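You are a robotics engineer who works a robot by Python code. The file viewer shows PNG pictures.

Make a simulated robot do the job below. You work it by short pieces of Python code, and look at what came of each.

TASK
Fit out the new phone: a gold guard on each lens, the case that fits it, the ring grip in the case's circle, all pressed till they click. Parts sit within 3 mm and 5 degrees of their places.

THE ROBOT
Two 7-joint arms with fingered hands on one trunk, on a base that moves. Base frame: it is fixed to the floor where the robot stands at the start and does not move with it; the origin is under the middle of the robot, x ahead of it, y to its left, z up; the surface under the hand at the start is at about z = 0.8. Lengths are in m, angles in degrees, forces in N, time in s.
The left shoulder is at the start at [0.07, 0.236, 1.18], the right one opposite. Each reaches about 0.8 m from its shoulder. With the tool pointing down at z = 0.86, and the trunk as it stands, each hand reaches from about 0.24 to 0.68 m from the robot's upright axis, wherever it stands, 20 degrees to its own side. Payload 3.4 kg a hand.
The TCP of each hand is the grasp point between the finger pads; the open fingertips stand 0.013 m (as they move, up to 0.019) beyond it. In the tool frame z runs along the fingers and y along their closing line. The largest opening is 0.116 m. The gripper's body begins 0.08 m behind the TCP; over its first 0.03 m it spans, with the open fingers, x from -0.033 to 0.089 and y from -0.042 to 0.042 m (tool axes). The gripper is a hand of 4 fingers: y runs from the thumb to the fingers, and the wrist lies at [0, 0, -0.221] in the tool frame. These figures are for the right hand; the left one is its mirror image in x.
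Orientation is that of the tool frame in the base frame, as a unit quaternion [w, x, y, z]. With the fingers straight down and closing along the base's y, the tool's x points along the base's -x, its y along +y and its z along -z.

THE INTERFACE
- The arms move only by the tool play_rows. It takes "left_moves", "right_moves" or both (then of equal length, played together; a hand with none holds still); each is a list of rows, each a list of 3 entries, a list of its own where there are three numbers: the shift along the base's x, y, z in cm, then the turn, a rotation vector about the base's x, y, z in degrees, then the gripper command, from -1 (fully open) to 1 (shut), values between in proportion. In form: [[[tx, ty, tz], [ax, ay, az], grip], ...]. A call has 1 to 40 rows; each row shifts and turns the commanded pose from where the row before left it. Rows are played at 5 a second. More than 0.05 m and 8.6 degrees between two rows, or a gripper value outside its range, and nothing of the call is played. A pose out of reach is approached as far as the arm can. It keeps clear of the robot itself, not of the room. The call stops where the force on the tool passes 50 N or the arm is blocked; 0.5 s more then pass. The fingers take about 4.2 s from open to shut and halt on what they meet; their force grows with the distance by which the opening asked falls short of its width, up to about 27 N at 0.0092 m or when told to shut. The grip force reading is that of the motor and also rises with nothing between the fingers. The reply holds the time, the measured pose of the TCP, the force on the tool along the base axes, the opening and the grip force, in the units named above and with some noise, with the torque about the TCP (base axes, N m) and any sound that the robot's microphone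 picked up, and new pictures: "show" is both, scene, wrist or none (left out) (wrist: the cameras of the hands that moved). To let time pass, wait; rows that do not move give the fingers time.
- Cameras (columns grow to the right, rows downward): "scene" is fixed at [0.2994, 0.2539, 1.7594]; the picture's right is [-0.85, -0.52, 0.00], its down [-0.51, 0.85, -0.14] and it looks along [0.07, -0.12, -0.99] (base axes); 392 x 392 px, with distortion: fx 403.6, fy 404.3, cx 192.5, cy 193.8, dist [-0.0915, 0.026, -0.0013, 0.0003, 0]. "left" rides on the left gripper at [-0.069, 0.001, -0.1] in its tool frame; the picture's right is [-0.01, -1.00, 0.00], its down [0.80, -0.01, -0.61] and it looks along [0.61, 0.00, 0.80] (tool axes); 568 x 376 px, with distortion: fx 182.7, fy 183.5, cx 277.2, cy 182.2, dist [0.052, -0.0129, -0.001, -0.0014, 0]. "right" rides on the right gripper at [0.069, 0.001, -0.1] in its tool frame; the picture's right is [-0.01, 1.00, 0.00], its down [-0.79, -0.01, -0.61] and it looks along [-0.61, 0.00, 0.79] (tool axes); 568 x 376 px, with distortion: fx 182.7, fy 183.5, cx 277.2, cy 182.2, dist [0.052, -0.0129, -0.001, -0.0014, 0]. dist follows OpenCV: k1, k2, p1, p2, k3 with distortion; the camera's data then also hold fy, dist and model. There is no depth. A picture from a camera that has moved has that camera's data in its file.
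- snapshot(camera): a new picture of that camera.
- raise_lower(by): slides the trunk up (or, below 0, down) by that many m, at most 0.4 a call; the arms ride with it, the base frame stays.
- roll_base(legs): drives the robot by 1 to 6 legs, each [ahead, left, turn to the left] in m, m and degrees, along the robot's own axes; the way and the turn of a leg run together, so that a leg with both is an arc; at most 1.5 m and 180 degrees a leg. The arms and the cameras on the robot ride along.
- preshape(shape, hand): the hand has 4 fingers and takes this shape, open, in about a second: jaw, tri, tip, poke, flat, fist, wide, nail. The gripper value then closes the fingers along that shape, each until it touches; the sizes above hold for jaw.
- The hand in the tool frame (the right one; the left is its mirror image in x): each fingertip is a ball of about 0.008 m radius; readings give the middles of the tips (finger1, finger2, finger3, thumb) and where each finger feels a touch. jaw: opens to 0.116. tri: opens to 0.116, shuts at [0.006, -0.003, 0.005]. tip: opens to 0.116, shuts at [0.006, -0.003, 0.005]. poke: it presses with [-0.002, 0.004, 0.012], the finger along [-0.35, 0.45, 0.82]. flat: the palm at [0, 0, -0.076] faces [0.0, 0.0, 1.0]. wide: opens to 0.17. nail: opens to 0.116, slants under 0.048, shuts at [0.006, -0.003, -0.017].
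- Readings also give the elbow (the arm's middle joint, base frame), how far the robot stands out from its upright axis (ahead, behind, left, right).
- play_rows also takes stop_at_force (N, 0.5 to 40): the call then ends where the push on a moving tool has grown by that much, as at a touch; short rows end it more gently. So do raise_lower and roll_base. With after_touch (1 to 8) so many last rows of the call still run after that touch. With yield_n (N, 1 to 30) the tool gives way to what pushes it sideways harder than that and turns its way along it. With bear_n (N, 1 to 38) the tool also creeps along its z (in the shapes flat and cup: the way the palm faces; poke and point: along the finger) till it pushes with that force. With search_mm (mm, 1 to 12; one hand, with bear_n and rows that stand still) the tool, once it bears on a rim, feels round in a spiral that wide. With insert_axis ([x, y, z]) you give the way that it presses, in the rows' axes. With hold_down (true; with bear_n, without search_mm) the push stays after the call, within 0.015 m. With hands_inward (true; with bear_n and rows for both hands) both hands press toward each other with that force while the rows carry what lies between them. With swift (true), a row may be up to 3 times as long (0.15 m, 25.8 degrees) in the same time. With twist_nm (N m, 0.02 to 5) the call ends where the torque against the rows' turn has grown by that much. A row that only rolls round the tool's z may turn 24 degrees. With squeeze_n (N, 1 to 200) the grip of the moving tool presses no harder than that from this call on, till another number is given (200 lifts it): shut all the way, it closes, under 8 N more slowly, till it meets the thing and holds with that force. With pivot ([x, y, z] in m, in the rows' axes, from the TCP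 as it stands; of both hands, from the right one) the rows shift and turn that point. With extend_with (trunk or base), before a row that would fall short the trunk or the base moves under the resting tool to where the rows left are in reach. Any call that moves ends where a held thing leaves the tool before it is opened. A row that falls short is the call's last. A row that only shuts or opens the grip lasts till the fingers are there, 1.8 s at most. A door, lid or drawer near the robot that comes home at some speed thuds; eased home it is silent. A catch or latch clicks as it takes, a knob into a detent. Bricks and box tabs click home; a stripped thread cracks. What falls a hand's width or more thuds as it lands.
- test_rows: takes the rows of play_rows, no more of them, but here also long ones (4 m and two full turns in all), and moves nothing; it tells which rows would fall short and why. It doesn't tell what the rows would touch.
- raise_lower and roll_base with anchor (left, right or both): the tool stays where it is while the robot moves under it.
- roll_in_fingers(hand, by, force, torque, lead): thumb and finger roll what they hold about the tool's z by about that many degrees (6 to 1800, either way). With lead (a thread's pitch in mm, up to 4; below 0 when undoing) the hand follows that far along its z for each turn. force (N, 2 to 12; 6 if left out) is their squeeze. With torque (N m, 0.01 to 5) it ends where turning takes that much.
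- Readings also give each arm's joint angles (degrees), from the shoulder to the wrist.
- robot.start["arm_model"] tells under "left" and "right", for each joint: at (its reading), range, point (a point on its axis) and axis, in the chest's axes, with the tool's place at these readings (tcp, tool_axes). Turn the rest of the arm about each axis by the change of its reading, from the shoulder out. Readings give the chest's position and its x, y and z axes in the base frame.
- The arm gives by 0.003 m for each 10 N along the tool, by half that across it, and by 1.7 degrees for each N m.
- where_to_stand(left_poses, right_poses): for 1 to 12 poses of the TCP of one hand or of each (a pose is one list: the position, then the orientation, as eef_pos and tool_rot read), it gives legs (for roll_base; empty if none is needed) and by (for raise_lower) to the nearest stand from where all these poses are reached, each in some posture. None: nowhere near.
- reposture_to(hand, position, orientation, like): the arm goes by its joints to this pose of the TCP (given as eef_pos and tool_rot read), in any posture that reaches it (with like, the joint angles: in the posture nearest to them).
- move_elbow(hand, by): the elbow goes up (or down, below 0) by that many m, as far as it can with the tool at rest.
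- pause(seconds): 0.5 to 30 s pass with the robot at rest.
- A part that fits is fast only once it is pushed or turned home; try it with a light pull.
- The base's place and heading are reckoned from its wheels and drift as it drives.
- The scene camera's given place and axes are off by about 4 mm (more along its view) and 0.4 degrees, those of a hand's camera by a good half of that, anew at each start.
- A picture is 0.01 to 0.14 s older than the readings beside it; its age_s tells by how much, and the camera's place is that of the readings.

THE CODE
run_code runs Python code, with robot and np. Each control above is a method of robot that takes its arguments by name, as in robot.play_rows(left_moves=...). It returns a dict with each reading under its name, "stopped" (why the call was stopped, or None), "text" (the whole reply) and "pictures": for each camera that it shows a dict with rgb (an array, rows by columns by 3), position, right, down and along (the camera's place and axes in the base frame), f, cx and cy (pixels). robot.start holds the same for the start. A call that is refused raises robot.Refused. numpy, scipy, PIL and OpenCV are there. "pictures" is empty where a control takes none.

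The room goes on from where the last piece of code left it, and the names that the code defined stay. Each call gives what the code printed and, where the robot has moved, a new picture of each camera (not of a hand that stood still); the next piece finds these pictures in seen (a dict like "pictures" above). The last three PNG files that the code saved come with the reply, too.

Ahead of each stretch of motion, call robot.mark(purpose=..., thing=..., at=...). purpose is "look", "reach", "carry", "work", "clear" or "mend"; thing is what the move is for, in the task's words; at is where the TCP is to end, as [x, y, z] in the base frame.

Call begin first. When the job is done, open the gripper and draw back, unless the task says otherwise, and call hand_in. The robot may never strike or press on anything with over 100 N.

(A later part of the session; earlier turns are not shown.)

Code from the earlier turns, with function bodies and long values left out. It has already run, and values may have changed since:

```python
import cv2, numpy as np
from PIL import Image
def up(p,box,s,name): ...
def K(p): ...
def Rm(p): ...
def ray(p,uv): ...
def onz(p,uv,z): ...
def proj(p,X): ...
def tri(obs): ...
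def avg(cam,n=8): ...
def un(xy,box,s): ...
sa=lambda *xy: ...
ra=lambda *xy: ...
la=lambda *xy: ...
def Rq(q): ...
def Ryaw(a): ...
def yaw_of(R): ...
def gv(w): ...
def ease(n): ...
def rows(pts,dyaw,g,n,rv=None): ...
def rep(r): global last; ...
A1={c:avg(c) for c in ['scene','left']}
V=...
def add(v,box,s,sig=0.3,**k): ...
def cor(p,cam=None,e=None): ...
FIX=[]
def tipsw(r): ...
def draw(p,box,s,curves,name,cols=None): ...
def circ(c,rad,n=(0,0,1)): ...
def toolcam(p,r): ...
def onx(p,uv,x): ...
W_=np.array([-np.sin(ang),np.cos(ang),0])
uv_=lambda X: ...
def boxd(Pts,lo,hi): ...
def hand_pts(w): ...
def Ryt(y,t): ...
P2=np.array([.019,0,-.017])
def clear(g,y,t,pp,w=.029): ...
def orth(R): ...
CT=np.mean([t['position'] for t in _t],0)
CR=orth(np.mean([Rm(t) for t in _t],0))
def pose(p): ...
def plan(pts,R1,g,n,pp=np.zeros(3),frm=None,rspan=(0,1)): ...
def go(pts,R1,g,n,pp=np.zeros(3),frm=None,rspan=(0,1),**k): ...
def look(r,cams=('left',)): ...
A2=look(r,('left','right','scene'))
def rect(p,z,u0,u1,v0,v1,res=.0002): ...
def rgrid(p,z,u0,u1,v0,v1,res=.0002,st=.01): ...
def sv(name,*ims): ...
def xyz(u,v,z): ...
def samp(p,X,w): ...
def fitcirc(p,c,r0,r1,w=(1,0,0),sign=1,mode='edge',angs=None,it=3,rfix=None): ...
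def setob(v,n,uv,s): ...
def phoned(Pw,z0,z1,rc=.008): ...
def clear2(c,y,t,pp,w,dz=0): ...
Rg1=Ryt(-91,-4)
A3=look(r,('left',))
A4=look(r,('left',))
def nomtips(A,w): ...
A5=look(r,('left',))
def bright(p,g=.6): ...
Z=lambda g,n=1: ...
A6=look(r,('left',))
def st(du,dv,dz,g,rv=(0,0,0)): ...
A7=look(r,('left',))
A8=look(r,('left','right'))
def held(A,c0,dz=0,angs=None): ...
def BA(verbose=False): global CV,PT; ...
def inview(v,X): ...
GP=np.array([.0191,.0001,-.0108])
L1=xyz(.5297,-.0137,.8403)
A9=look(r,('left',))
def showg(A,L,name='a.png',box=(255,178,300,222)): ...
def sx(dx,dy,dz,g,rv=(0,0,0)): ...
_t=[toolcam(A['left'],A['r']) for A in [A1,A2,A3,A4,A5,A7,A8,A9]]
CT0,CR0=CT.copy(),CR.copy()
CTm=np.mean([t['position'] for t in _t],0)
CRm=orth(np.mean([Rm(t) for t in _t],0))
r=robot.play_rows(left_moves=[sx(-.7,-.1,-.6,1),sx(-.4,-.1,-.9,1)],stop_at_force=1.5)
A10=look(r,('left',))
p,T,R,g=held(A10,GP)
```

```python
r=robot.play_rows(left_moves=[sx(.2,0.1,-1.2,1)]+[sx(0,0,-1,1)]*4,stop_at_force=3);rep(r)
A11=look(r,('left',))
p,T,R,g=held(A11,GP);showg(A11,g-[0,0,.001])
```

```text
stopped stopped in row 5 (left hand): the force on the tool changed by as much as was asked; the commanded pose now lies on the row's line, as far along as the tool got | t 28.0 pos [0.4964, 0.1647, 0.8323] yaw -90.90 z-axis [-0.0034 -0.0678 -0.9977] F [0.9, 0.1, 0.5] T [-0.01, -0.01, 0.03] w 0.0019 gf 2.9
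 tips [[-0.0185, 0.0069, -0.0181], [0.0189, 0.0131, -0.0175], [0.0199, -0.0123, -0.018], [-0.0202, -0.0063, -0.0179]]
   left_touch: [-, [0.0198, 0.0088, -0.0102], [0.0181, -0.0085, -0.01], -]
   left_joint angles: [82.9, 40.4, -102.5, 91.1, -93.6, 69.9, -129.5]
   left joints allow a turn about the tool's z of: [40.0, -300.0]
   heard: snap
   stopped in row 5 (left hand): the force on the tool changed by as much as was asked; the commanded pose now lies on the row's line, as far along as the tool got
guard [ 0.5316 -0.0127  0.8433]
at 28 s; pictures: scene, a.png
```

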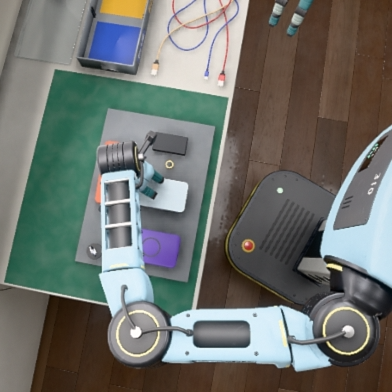

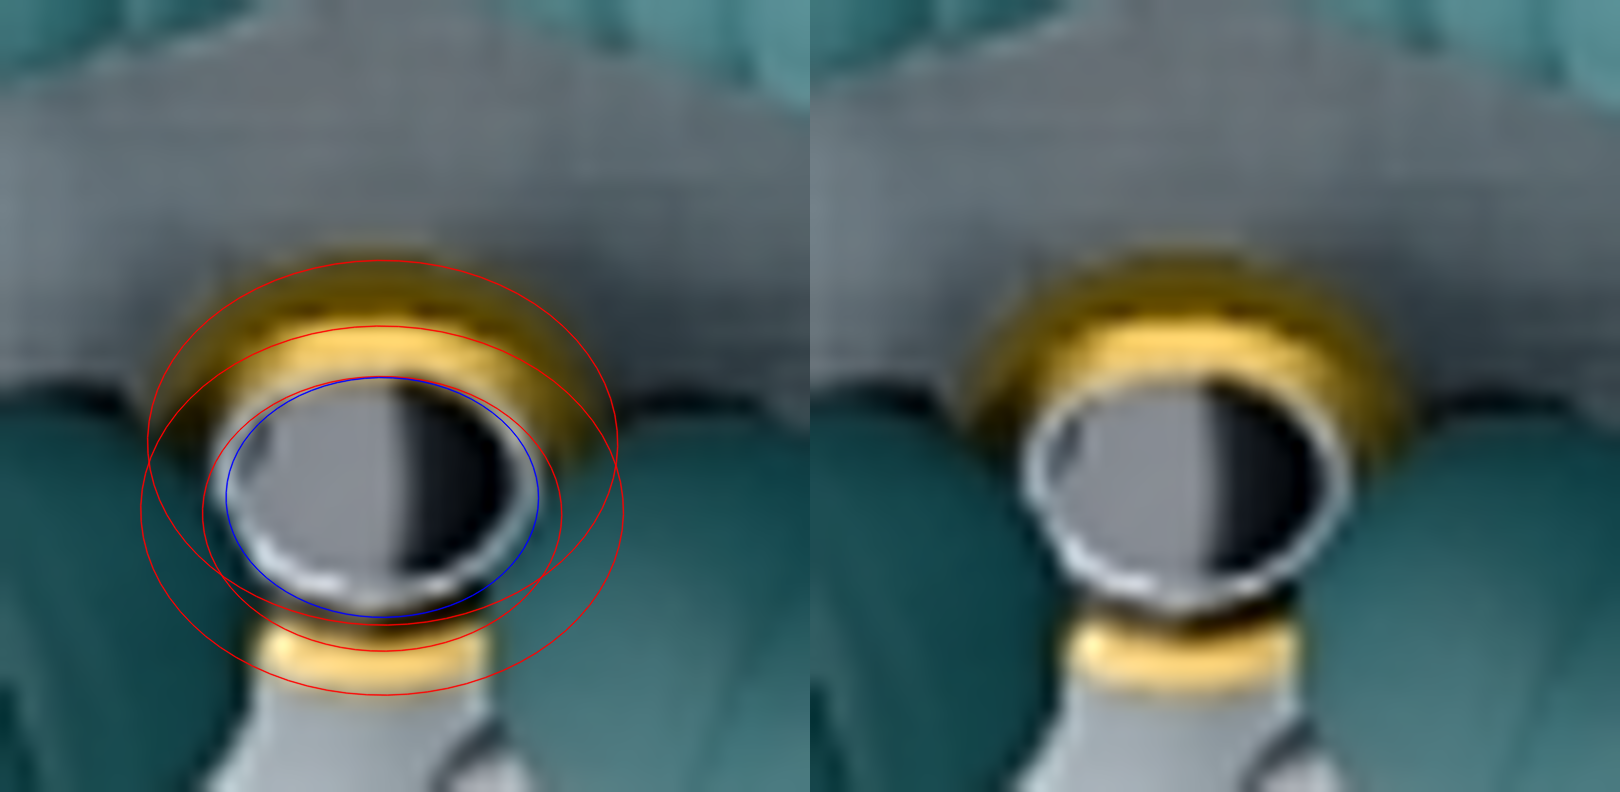

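```python
robot.mark(purpose='work',thing='first gold guard',at=list(np.array(r['left_eef_pos'])-[0,0,.001]))
r=robot.play_rows(left_moves=[sx(0,0,-1,1)]*2+Z(1,1),stop_at_force=7);rep(r)
r=robot.play_rows(left_moves=[sx(0,0,1.2,1)]*3+Z(1,2));rep(r)
A12=look(r,('left',))
p,T,R,g=held(A12,GP);showg(A12,g-[0,0,.001])
```

```text
stopped None | t 28.8 pos [0.4961, 0.1647, 0.8322] yaw -90.89 z-axis [-0.0005 -0.0679 -0.9977] F [1.1, 0.5, 3.3] T [0.08, 0.0, 0.0] w 0.0019 gf 2.9
 tips [[-0.0185, 0.0069, -0.0181], [0.0189, 0.0131, -0.0175], [0.0199, -0.0123, -0.018], [-0.0202, -0.0063, -0.0179]]
   left_touch: [-, [0.0193, 0.0089, -0.0097], [0.0183, -0.0089, -0.0096], -]
   left_joint angles: [82.8, 40.4, -102.5, 91.1, -93.7, 69.9, -129.4]
   left joints allow a turn about the tool's z of: [40.0, -300.0]
stopped None | t 29.9 pos [0.496, 0.1643, 0.8351] yaw -90.89 z-axis [-0.0005 -0.0679 -0.9977] F [-0.4, -0.2, -1.0] T [0.0, 0.02, -0.02] w 0.0019 gf 3.0
 tips [[-0.0185, 0.0069, -0.0181], [0.0189, 0.0131, -0.0175], [0.0199, -0.0123, -0.018], [-0.0202, -0.0063, -0.0179]]
   left_mean force: [-0.43, 0.1, -0.82]
   left_touch: [-, [0.0198, 0.0094, -0.0092], [0.0187, -0.0093, -0.0099], -]
   left_joint angles: [82.9, 40.6, -102.4, 91.5, -93.6, 70.0, -129.3]
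   left joints allow a turn about the tool's z of: [40.0, -300.0]
guard [ 0.5306 -0.0122  0.8448]
at 30 s; pictures: scene, a.png
```

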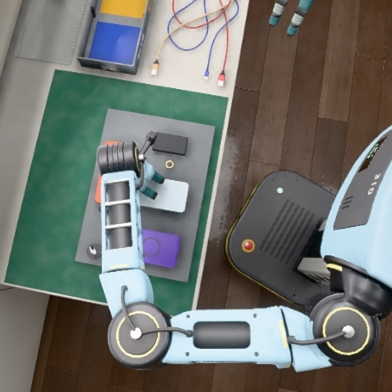

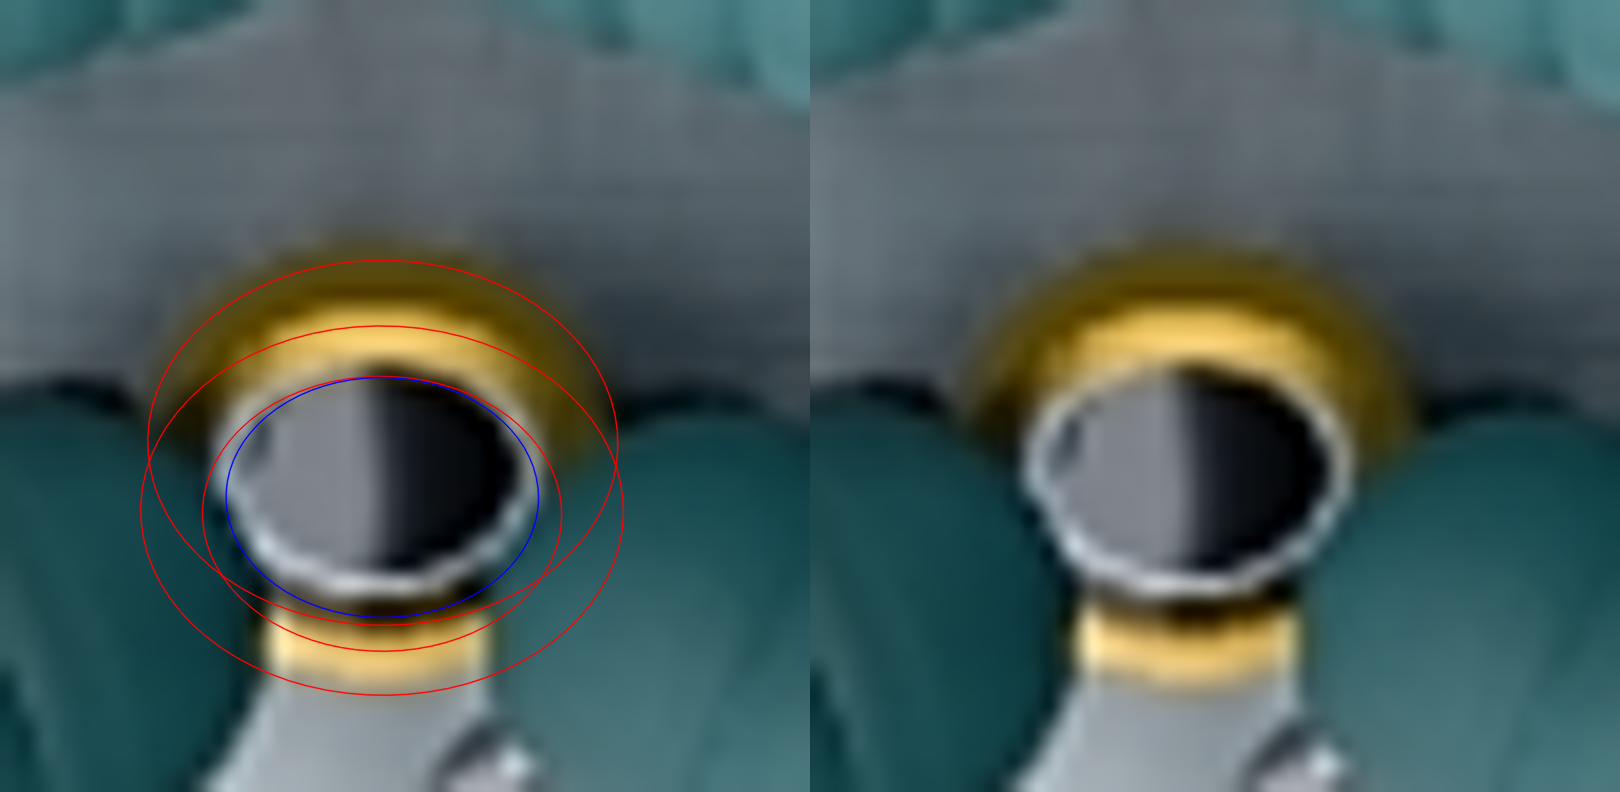

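```python
CT,CR=CTm.copy(),CRm.copy()
def blend(A):
    p=A['left'];T1,R1=pose(p);T2=np.array(A['r']['left_eef_pos']);R2=Rq(A['r']['left_tool_rot'])
    R=orth(R1+R2);T=.25*T1+.75*T2;q=dict(p);q['position']=T+R@CT;q['right'],q['down'],q['along']=(R@CR).T;A['left']=q;return A
def look(r,cams=('left',)):
    A={c:avg(c,5) for c in cams};A['r']=r;return blend(A)
def cur(R=None): return (np.array(last['left_eef_pos']),Rq(last['left_tool_rot']) if R is None else R)
Rg2=Ryt(-68.4,-28);G2=PT['g2'].copy()
robot.mark(purpose='clear',thing='first gold guard',at=list(np.array(r['left_eef_pos'])+[0,0,.015]))
r=robot.play_rows(left_moves=[sx(0,0,-1,1),sx(0,0,-.8,1)]+Z(gv(.029),1));rep(r)
path=[xyz(.530,-.014,.860),xyz(.50,-.048,.868),xyz(.468,-.073,.858),np.r_[G2[:2],.842]]
print(robot.test_rows(left_moves=plan(path,Rg2,gv(.029),14,P2,cur(Rg1),(.1,.85))[0])['text'])
A13=look(r);up(A13['left'],(215,130,345,240),9,'a.png')
```

```text
stopped None | t 31.2 pos [0.4953, 0.1647, 0.8329] yaw -90.89 z-axis [-0.0006 -0.0707 -0.9975] F [-0.1, -0.9, 0.0] T [0.02, 0.03, -0.01] w 0.0277 gf 0.0
 tips [[-0.0197, 0.0219, -0.0169], [0.0188, 0.0219, -0.0169], [0.0195, -0.0227, -0.0171], [-0.0192, -0.0216, -0.0174]]
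   left_joint angles: [82.8, 40.5, -102.5, 91.4, -93.7, 69.8, -129.3]
   left joints allow a turn about the tool's z of: [40.0, -300.0]
every row is in reach
left fingertips at the last pose, as now bent (base frame): [[0.492, 0.076, 0.86], [0.479, 0.107, 0.842], [0.438, 0.091, 0.842], [0.451, 0.059, 0.86]]
at 31 s; pictures: scene, left, a.png
```

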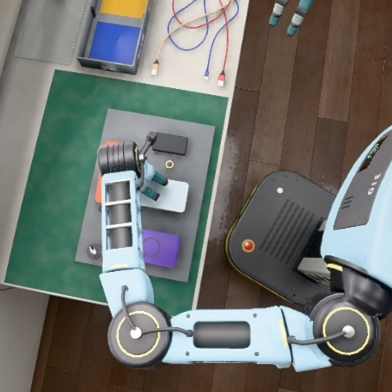

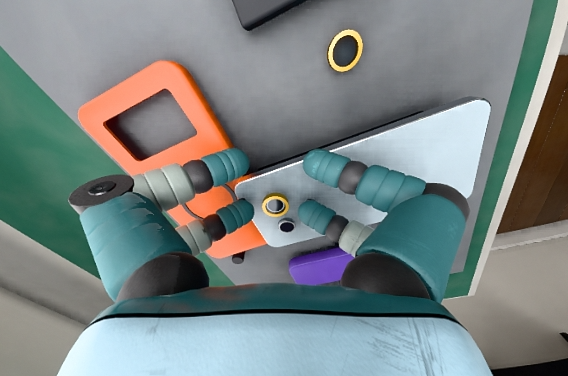

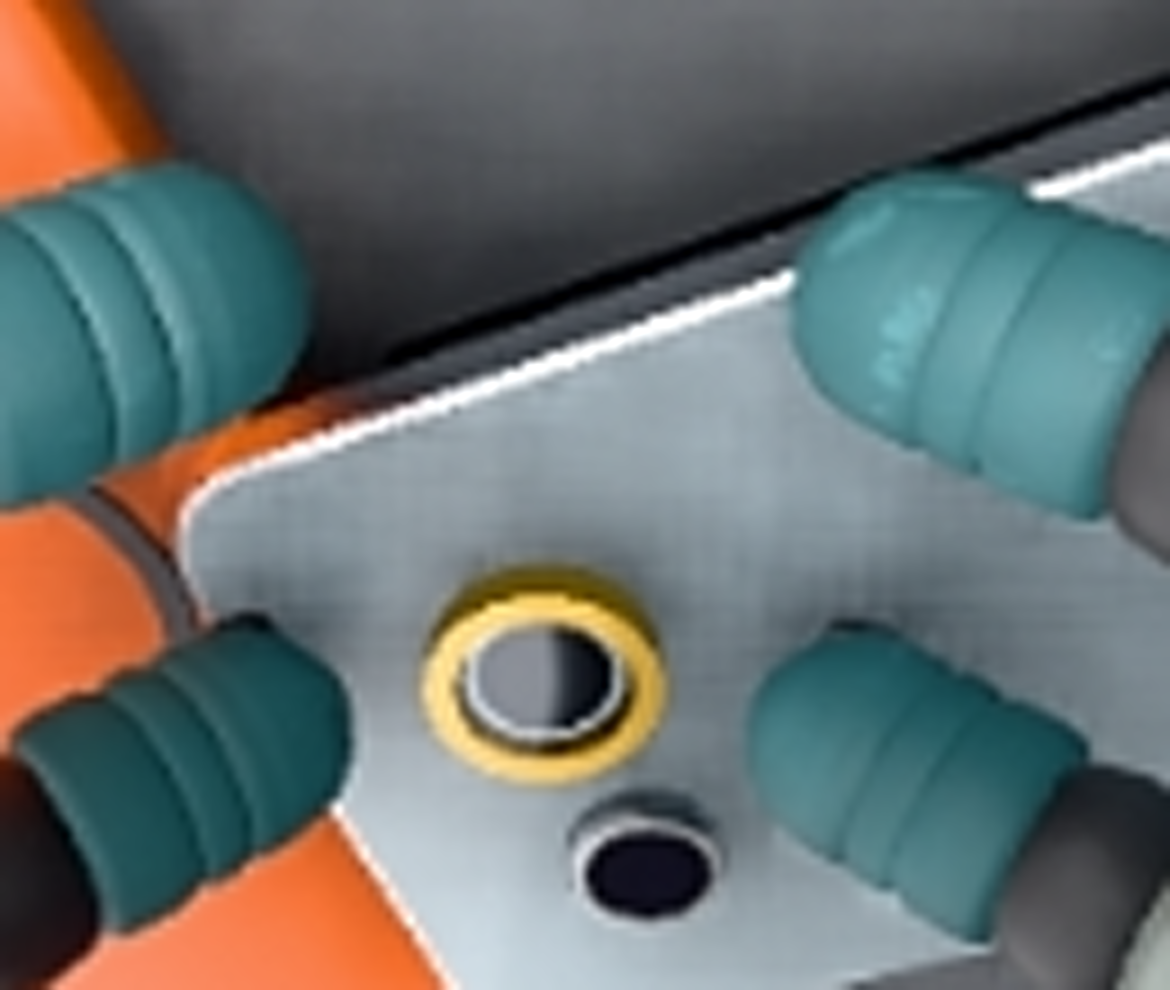

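```python
robot.mark(purpose='reach',thing='second gold guard',at=list(np.r_[G2[:2],.818]-Rg2@P2))
path=[xyz(.529,-.014,.860),xyz(.50,-.048,.868),xyz(.468,-.073,.856),np.r_[G2[:2],.832]]
r=go(path,Rg2,gv(.029),14,P2,cur(Rg1),(.1,.8))
A14=look(r);p=cor(A14['left'],'left');T,R=pose(A14['left'])
c,rad,e=fitcirc(p,np.r_[G2[:2],.8122],.0045,.008);print(uv_(c),rad,e,uv_(T+R@P2))
draw(bright(p),(190,100,370,240),7,[circ(t,.008,t-p['position']) for t in tipsw(r)]+[circ(c,rad)],'a.png')
```

```text
stopped None | t 34.6 pos [0.4666, 0.076, 0.828] yaw -68.20 z-axis [ 0.1719 -0.435  -0.8839] F [0.3, -0.4, 0.1] T [0.03, -0.02, -0.01] w 0.028 gf 0.0
 tips [[-0.0187, 0.0233, -0.017], [0.0188, 0.0219, -0.0169], [0.0189, -0.0231, -0.0169], [-0.0192, -0.0216, -0.0174]]
   left_joint angles: [73.2, 46.9, -98.3, 105.7, -103.1, 45.8, -98.3]
   left joints allow a turn about the tool's z of: [70.0, -280.0]
 aim [0.4669 0.0758 0.8259]
[ 0.4618 -0.076   0.8122] 0.00687785979027021 5.578801485102338e-05 [ 0.4619 -0.0765  0.8339]
at 35 s; pictures: scene, left, a.png
```

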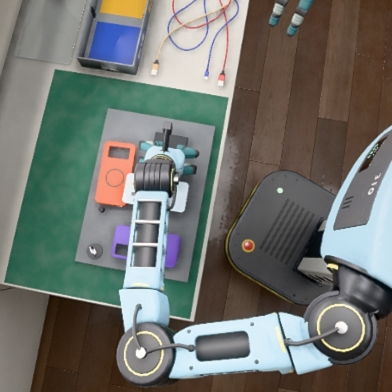

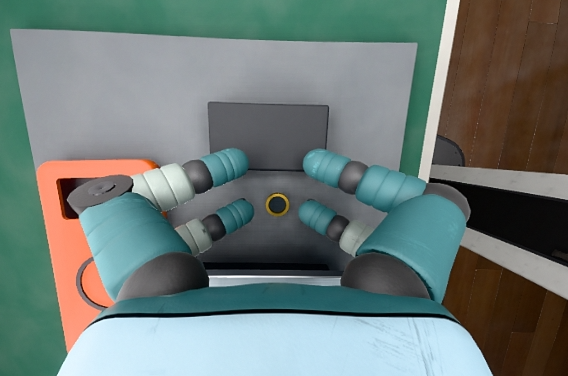

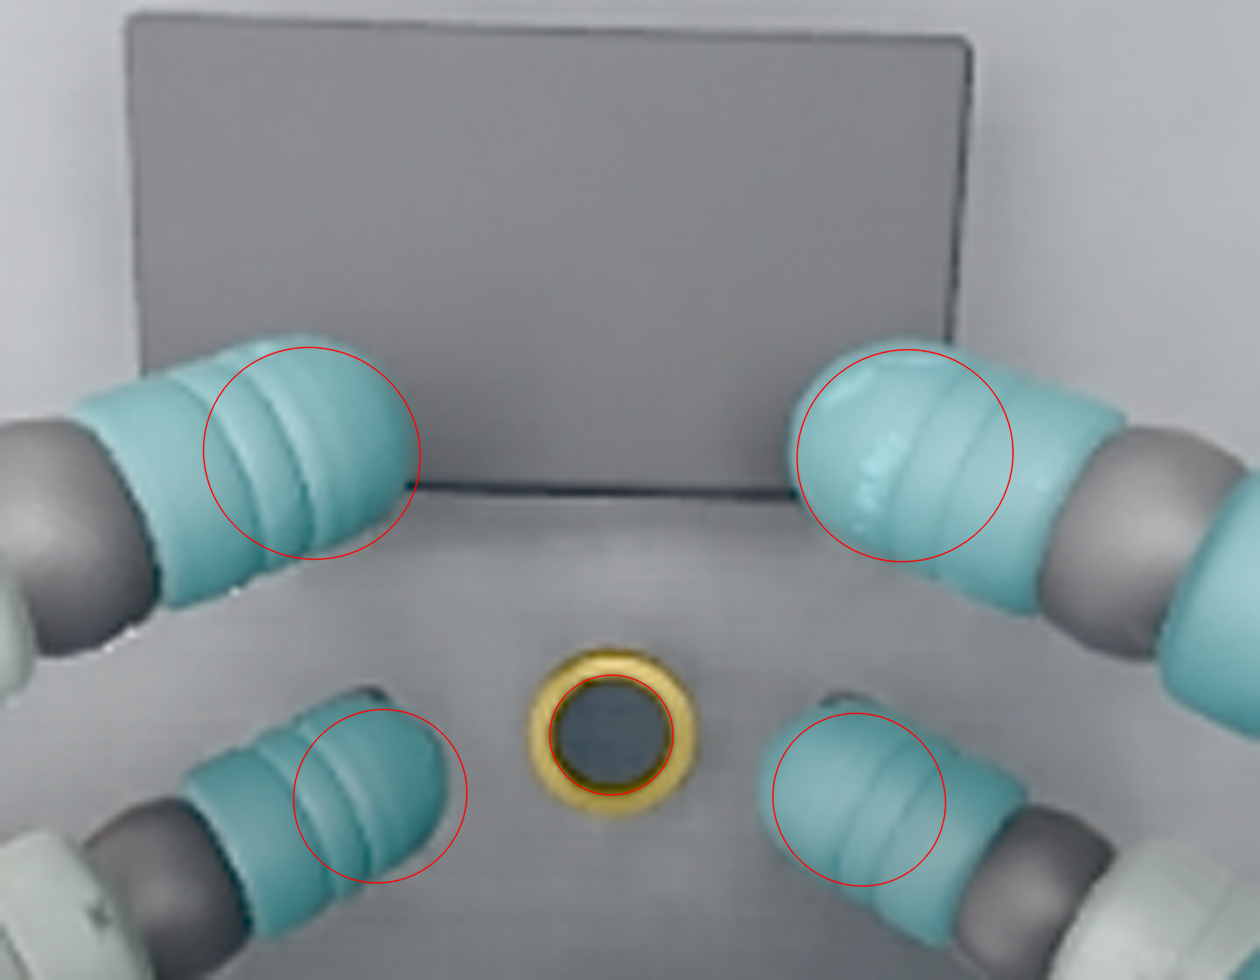

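```python
for k,A in dict(l1=A1,l2=A2,l3=A3,l4=A4,l8=A8).items(): blend(A);V[k]=('left',A['left'])
FIX[:]=[('l2',t,f[2],.5) for t,f in zip(nomtips(A2,.0304),FIX)]
V['l14']=('left',A14['left']);setob('l14','g2',proj(p,c),.15)
add('l14',(190,100),7,.6,bA=(123,11),bB=(974,37))
add('l14',(0,0),1,.8,m2=(10.5,28.5),m1=(417.5,43))
DS=np.array([.0005]*3+[.002]*3)
BA()
p=cor(A14['left'],'left');T,R=pose(A14['left'])
c,rad,e=fitcirc(p,inview('l14',PT['g2']),.0045,.008);print(uv_(c),rad,e,uv_(T+R@P2))
draw(bright(p),(190,100,370,240),7,[circ(t,.008,t-p['position']) for t in nomtips(A14,.029)]+[circ(c,rad)],'a.png')
```

```text
scene [ 0.0004 -0.0011  0.0031  0.0038  0.0011  0.0027] [0.0026 0.0029 0.0035 0.0035 0.003  0.0032]
left [-0.0003  0.0006 -0.0003 -0.0006  0.0004 -0.0013] [0.0003 0.0003 0.0005 0.0021 0.002  0.002 ]
right [ 0.0018 -0.0008 -0.004   0.0013 -0.0014  0.0022] [0.0013 0.0013 0.0015 0.0028 0.0026 0.0027]
bA [ 0.5068 -0.1467  0.8227] [0.0006 0.0005 0.0007]
bB [ 0.4291 -0.146   0.8228] [0.0004 0.0004 0.0007]
bC [ 0.43   -0.1034  0.8227] [0.0004 0.0005 0.0008]
bD [ 0.5072 -0.1041  0.8227] [0.0005 0.0005 0.0007]
g1 [ 0.4025 -0.1076  0.8129] [0.0004 0.0004 0.0007]
g1b [ 0.4171 -0.0404  0.8129] [0.0004 0.0006 0.0008]
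g2 [ 0.4617 -0.0761  0.8129] [0.0004 0.0005 0.0007]
lens1 [ 0.5299 -0.0121  0.8399] [0.0005 0.0008 0.001 ]
lens2 [0.53   0.0107 0.8399] [0.0006 0.0008 0.001 ]
m1 [ 0.3686 -0.1886  0.808 ] [0.0006 0.0006 0.0009]
m2 [ 0.6361 -0.1912  0.808 ] [0.0014 0.0008 0.0009]
m3 [0.6407 0.1868 0.808 ] [0.0016 0.0017 0.001 ]
m4 [0.3725 0.1897 0.808 ] [0.001  0.0011 0.0009]
ocirc [ 0.5827 -0.0203  0.8209] [0.0008 0.0009 0.0012]
pcirc [0.4689 0.1242 0.8259] [0.0007 0.0009 0.0015]
wA [ 0.6093 -0.0953  0.8209] [0.001  0.0008 0.0012]
wB [ 0.5596 -0.0974  0.8209] [0.0008 0.0007 0.0012]
wC [ 0.5594 -0.0696  0.8209] [0.0008 0.0007 0.0012]
wD [ 0.6089 -0.0674  0.8208] [0.001  0.0009 0.0012]
s0 [ 0.     -0.      0.      0.0005  0.0002  0.0004]
r0 [ 0.     -0.0001 -0.0001  0.001  -0.0002 -0.0001]
l0 [ 0.     -0.     -0.0001  0.0005  0.0011 -0.0003]
l1 [ 0.0002 -0.0001 -0.0006  0.0008  0.0012 -0.0001]
r1 [ 0.0001  0.0001  0.     -0.0004 -0.0003  0.0009]
l2 [ 0.      0.0005  0.0001 -0.0009 -0.0005  0.0001]
l3 [-0.     -0.0006 -0.0005  0.0008 -0.0006  0.0006]
l4 [-0.0003 -0.0002  0.0004  0.0002 -0.0001 -0.0004]
l8 [ 0.0002  0.0006  0.0007 -0.0015 -0.      0.0006]
l14 [-0.0005 -0.0001  0.0007  0.     -0.0013 -0.0009]
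cost 36.02985302906994 85
[ 0.4611 -0.0761  0.8136] 0.006776720673396983 4.803508992894589e-05 [ 0.4619 -0.0765  0.8339]
at 35 s; pictures: a.png
```

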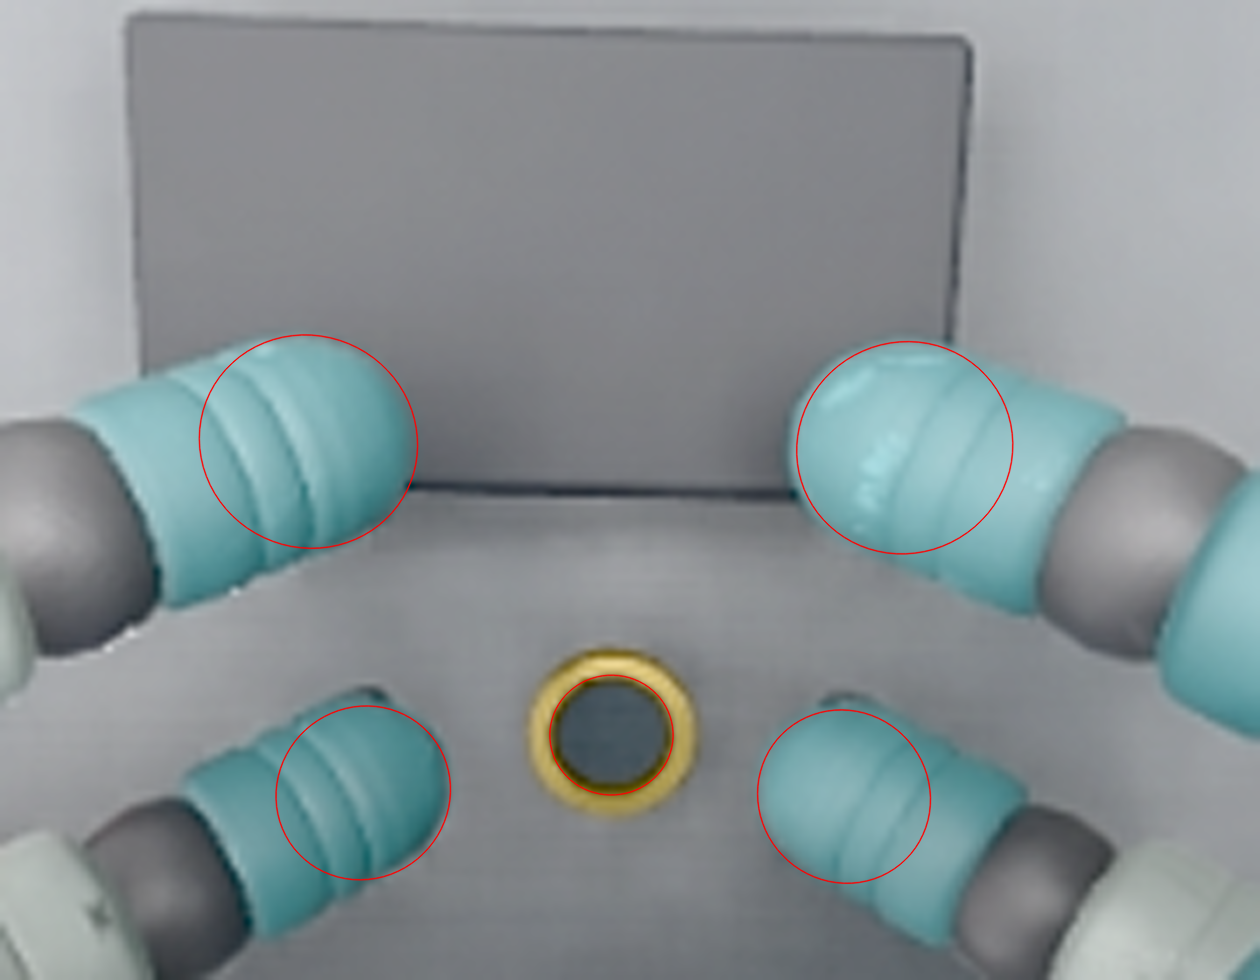

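```python
g=gv(.029)
r=robot.play_rows(left_moves=[st(-.4,.6,-3.5,g),st(-.4,.6,-4,g),st(0,0,-3.5,g),st(0,0,-2.5,g)]+[st(0,0,-1.5,g)]*5,stop_at_force=2);rep(r)
A15=look(r);p=cor(A15['left'],'left');T,R=pose(A15['left'])
c,rad,e=fitcirc(p,np.r_[c[:2],(T+R@P2)[2]-.0057],.0045,.008);print(uv_(c),rad,e,uv_(T+R@P2))
draw(bright(p),(215,130,345,240),9,[circ(t,.008,t-p['position']) for t in nomtips(A15,.029)]+[circ(c,rad)],'a.png')
```

```text
stopped stopped in row 8 (left hand): the force on the tool changed by as much as was asked; the commanded pose now lies on the row's line, as far along as the tool got | t 36.6 pos [0.4677, 0.0783, 0.8109] yaw -68.20 z-axis [ 0.1719 -0.435  -0.8839] F [-0.3, -0.2, 1.3] T [0.01, 0.01, 0.0] w 0.0283 gf 0.0
 tips [[-0.0187, 0.0233, -0.017], [0.0188, 0.0219, -0.0169], [0.0189, -0.0231, -0.0169], [-0.0192, -0.0216, -0.0174]]
   left_joint angles: [71.6, 46.3, -98.9, 104.1, -104.1, 44.3, -98.9]
   left joints allow a turn about the tool's z of: [70.0, -280.0]
   stopped in row 8 (left hand): the force on the tool changed by as much as was asked; the commanded pose now lies on the row's line, as far along as the tool got
[ 0.4624 -0.0755  0.8112] 0.00685821601750061 4.0494973113162826e-05 [ 0.4635 -0.0748  0.8169]
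at 37 s; pictures: scene, left, a.png
```

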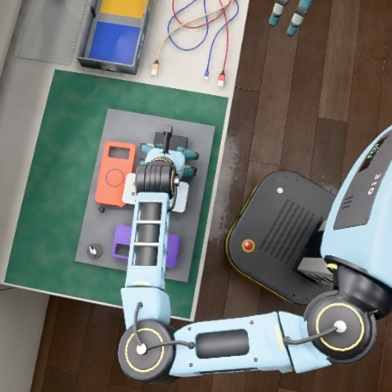

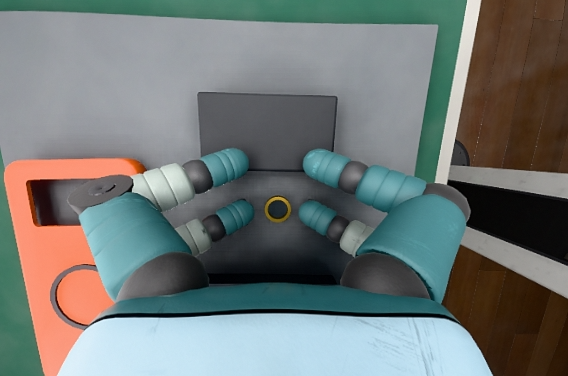

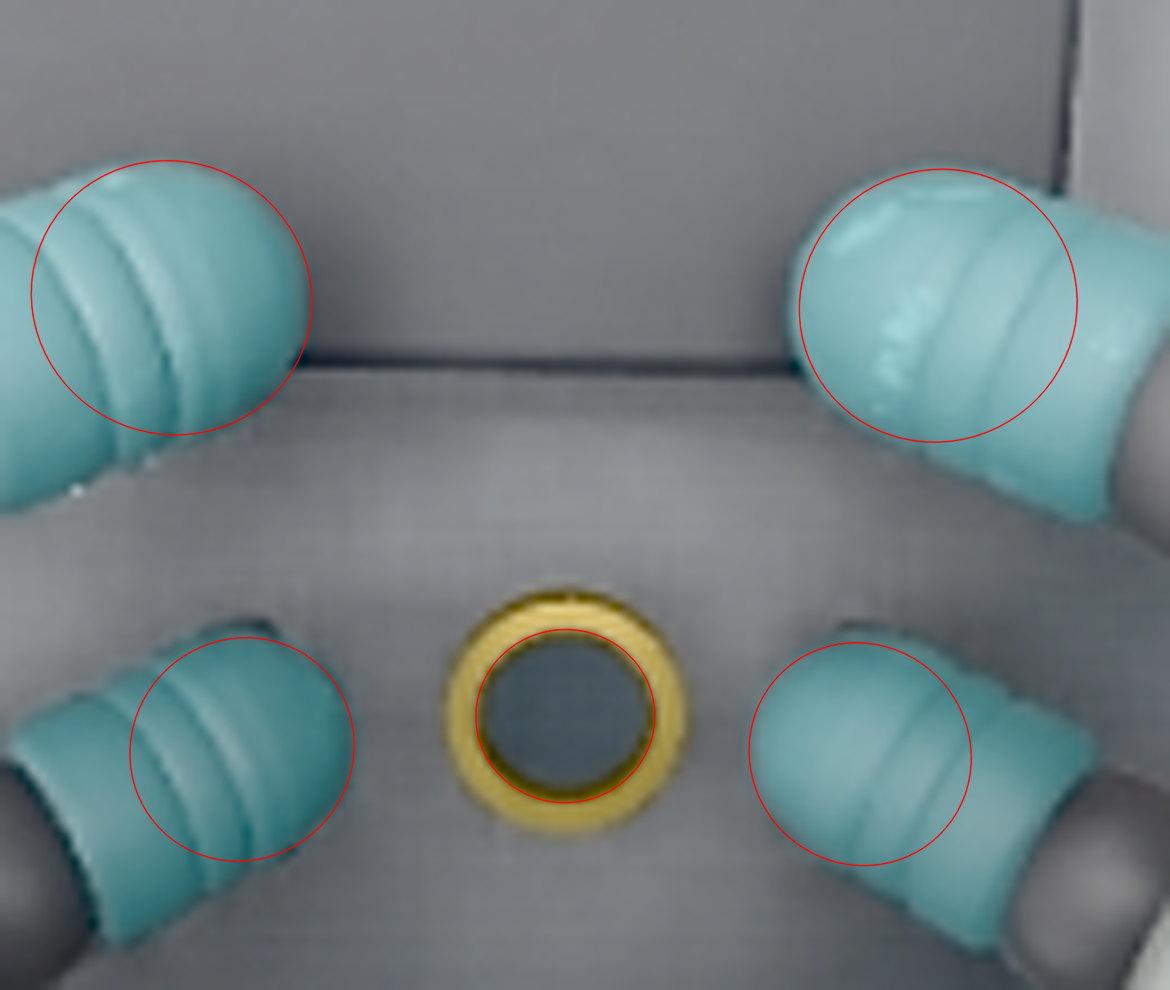

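```python
r=robot.play_rows(left_moves=[st(-.8,0,0,1)]+Z(1,2),squeeze_n=5,bear_n=2.5);rep(r)
A16=look(r);up(bright(A16['left']),(215,130,345,240),9,'a.png')
```

```text
stopped None | t 38.5 pos [0.4672, 0.0779, 0.8114] yaw -68.35 z-axis [ 0.1714 -0.4354 -0.8838] F [0.9, 2.2, 3.8] T [0.1, 0.01, 0.01] w 0.0 gf 3.4
 tips [[-0.0184, 0.0068, -0.0179], [0.0192, 0.0122, -0.017], [0.0193, -0.0124, -0.017], [-0.0195, -0.0046, -0.0184]]
   left_mean force: [0.13, 0.98, 1.81]
   left_touch: [-, [0.0207, 0.0092, -0.0105], [0.0209, -0.0094, -0.0097], -]
   left_joint angles: [71.6, 46.2, -98.9, 104.2, -104.3, 44.3, -98.7]
   left joints allow a turn about the tool's z of: [70.0, -280.0]
at 38 s; pictures: scene, left, a.png
```

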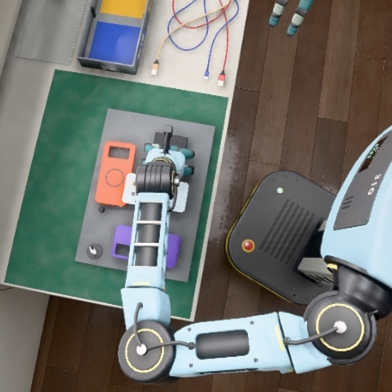

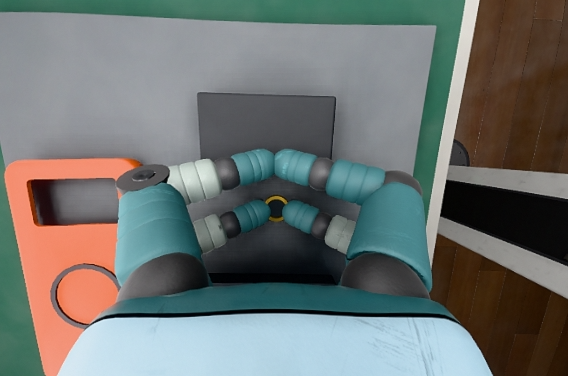

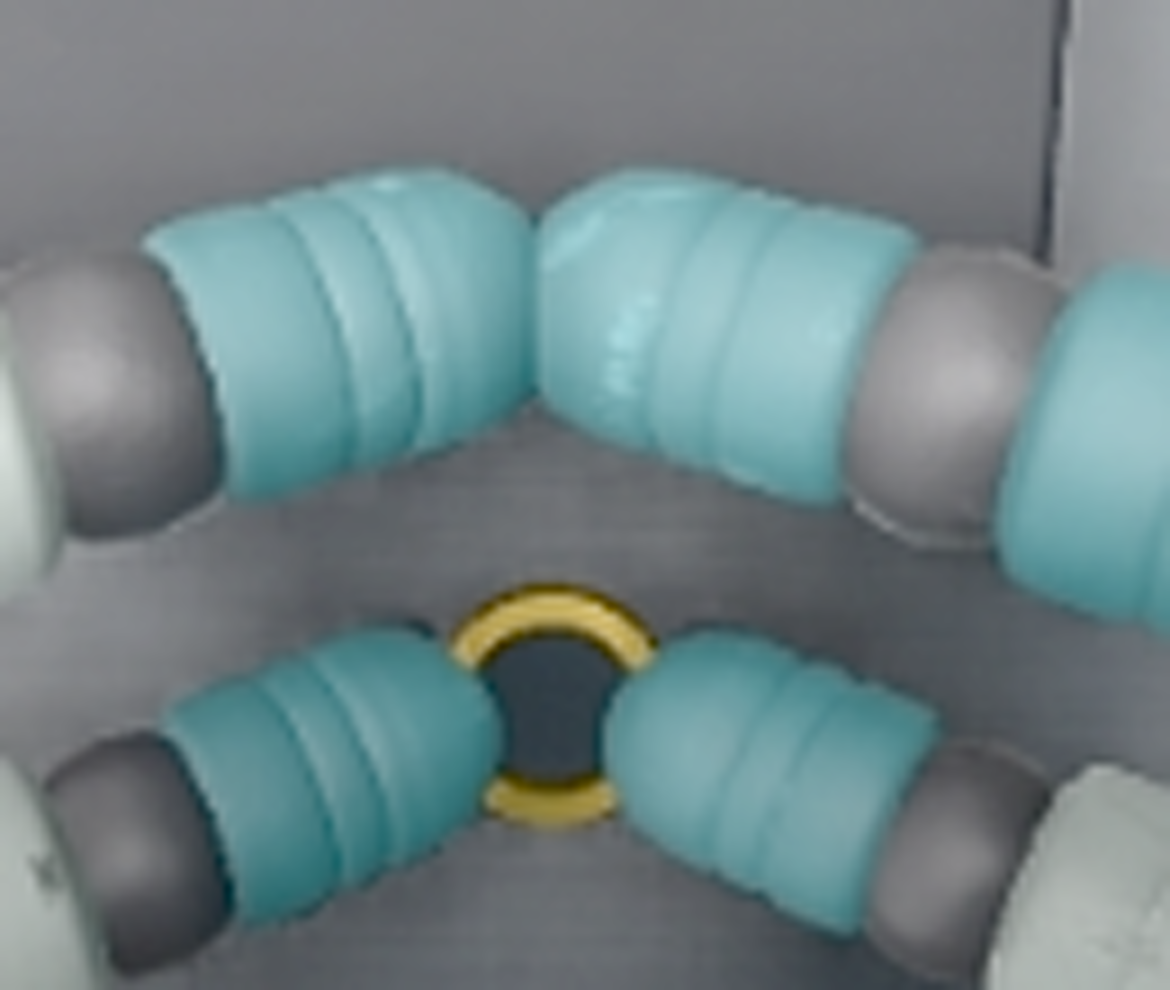

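```python
robot.mark(purpose='carry',thing='second gold guard',at=list(PT['lens2']+[0,0,.008]-Rg2@P2))
r=robot.play_rows(left_moves=[st(0,0,2,1),st(0,0,4,1),st(0,0,6,1)]);rep(r)
A17=look(r)
up(bright(A16['left']),(255,185,300,229),18,'t1.png');up(bright(A17['left']),(255,185,300,229),18,'t2.png')
import os
def two(name='a.png'):
    a,b=np.array(Image.open('t1.png')),np.array(Image.open('t2.png'));os.remove('t1.png');os.remove('t2.png');sv(name,a,b)
two()
p=cor(A13['left'],'left')
for z in(.839,.840,.841):
    c1,ra1,e=fitcirc(p,np.r_[PT['lens1'][:2],z],.004,.0068,w=(0,0,1),mode='ridge');c2,ra2,e2=fitcirc(p,np.r_[PT['lens2'][:2],z],.003,.0065,w=(.3,.3,.3));print(uv_(c1),ra1,uv_(c2),ra2,e2)
sv('c.png',rgrid(p,.837,.40,.63,-.05,.05,.0002,.01))
```

```text
stopped None | t 39.5 pos [0.4662, 0.077, 0.8223] yaw -68.27 z-axis [ 0.1722 -0.4378 -0.8824] F [-0.5, 0.6, 0.0] T [0.0, 0.02, 0.03] w 0.0 gf 3.5
 tips [[-0.0184, 0.0068, -0.0179], [0.0192, 0.0122, -0.017], [0.0193, -0.0124, -0.017], [-0.0195, -0.0046, -0.0184]]
   left_touch: [-, [0.0211, 0.009, -0.0081], [0.0214, -0.009, -0.0087], -]
   left_joint angles: [72.5, 46.9, -98.3, 105.6, -103.8, 45.4, -98.3]
   left joints allow a turn about the tool's z of: [70.0, -280.0]
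[ 0.5297 -0.0097  0.839 ] 0.005953685753414938 [0.5286 0.01   0.839 ] 0.005968767392657166 0.0002812724703366281
[ 0.5293 -0.0105  0.84  ] 0.005893570220705931 [0.5295 0.013  0.84  ] 0.005349377435991302 4.8296820937699086e-05
[ 0.529  -0.0113  0.841 ] 0.00583112270671317 [0.5292 0.012  0.841 ] 0.005292799278167456 5.820596349853527e-05
at 39 s; pictures: scene, left, a.png, c.png
```

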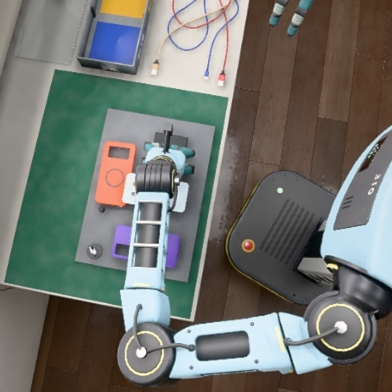

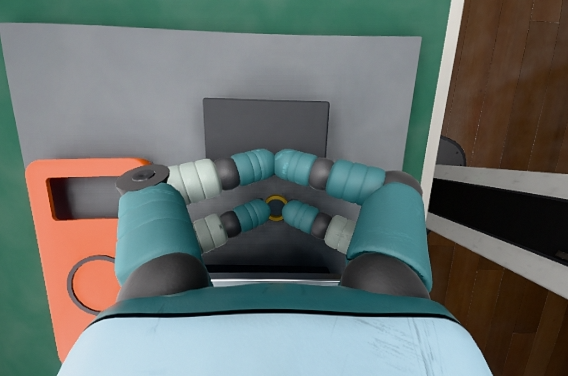

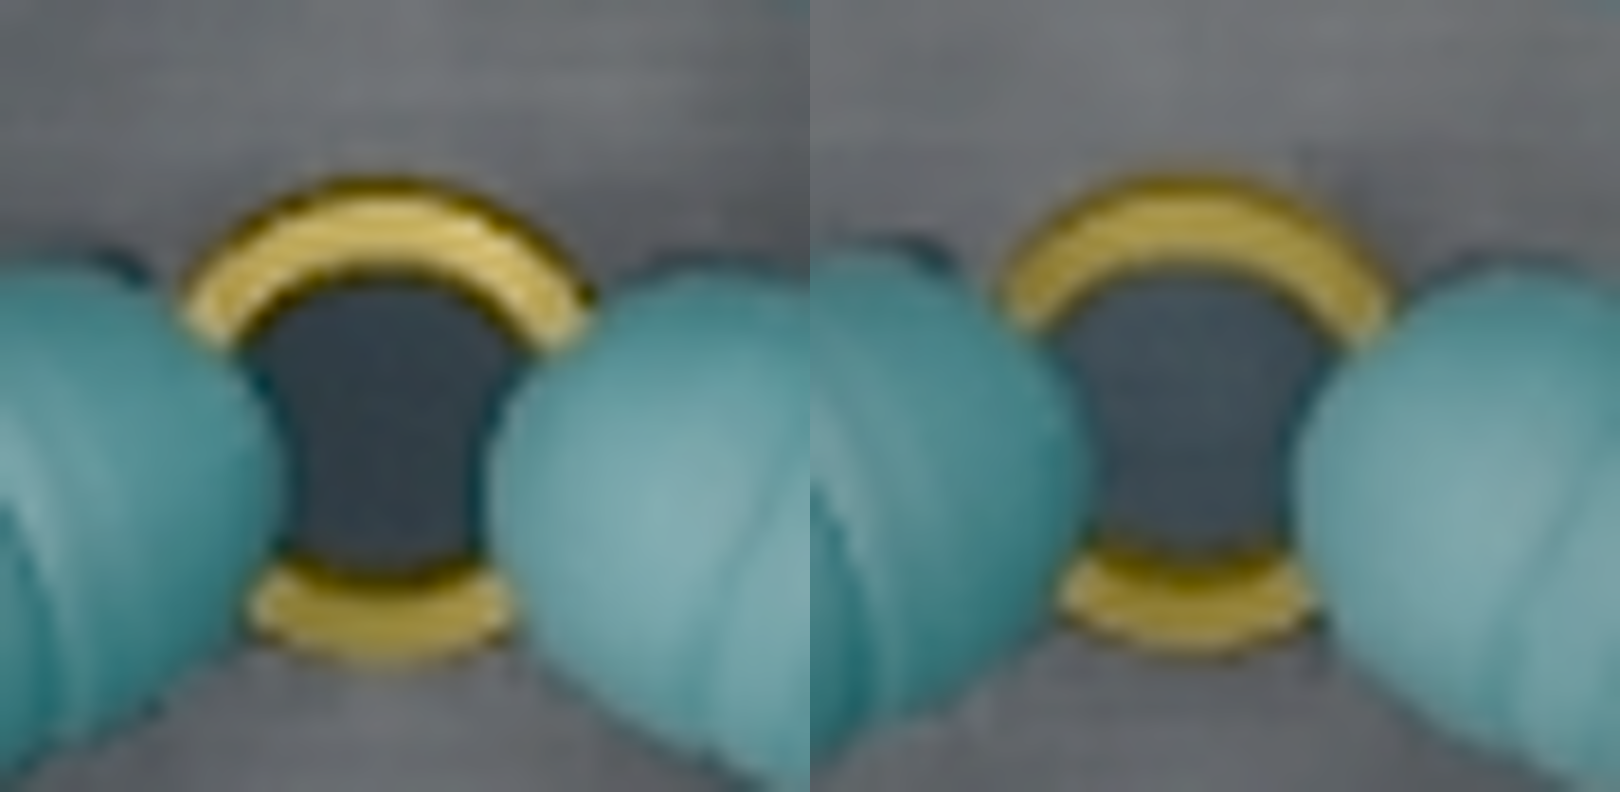

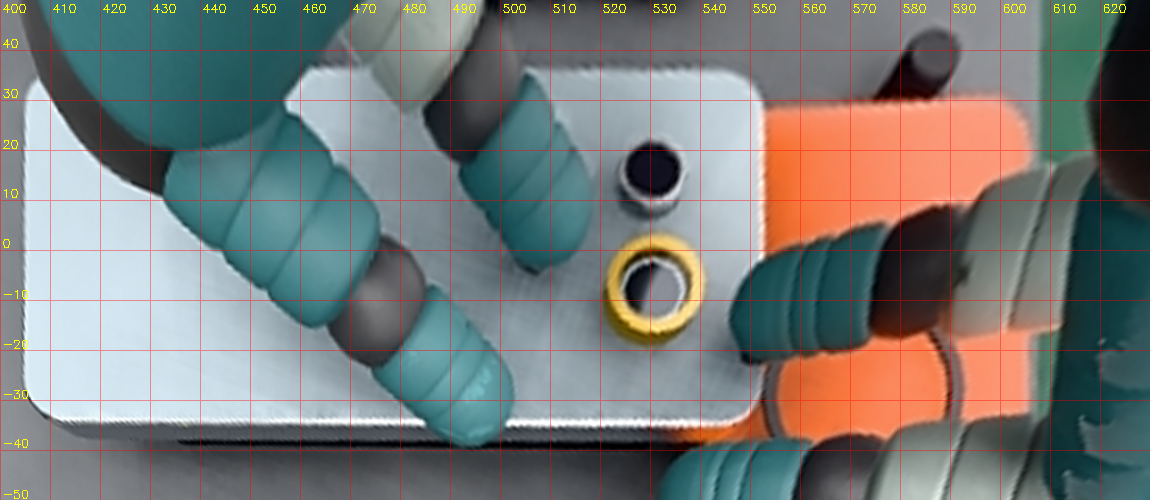

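```python
def fitheld(A):
    p=cor(A['left'],'left');T,R=pose(A['left'])
    c,rad,e=fitcirc(p,T+R@P2-[0,0,.0072],.005,.008,w=(1,.3,-.6),angs=list(range(66,116,4))+list(range(230,312,4)));print('held',uv_(c),rad,e,'tool',R.T@(c-T));return p,T,R,c
p,T,R,c=fitheld(A17);GP=R.T@(c-T)
L2=xyz(.5294,.0122,.8403)
r=go([xyz(.463,-.074,.845),xyz(.48,-.05,.864),xyz(.518,-.002,.866),L2+[0,0,.011]],Rg2,1,15,GP,cur(Rg2))
A18=look(r);p,T,R,c=fitheld(A18)
draw(bright(p,.8),(250,170,305,235),14,[circ(c,.00685),circ(L2,.006),circ(L2-.0233*W_,.006)],'t1.png');up(bright(p,.8),(250,170,305,235),14,'t2.png');two()
```

```text
held [ 0.462  -0.0762  0.821 ] 0.006722978855763189 3.961667472714538e-05 tool [ 0.0215  0.0003 -0.0102]
stopped None | t 42.9 pos [0.4969, 0.1836, 0.8544] yaw -68.36 z-axis [ 0.1718 -0.4378 -0.8825] F [-0.3, -0.5, 0.3] T [0.0, 0.02, -0.03] w 0.0001 gf 2.6
 tips [[-0.019, 0.0081, -0.0182], [0.0192, 0.0122, -0.017], [0.0193, -0.0124, -0.017], [-0.0195, -0.0046, -0.0184]]
   left_touch: [-, [0.0209, 0.0093, -0.0095], [0.0212, -0.0093, -0.0092], -]
   left_joint angles: [73.3, 60.2, -92.5, 101.4, -86.5, 50.3, -122.6]
   left joints allow a turn about the tool's z of: [50.0, -290.0]
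 aim [0.4962 0.1841 0.8524]
held [0.5299 0.0116 0.8528] 0.006626300829537284 2.6323051618299884e-05 tool [ 0.0215  0.0003 -0.0102]
at 43 s; pictures: scene, left, a.png
```

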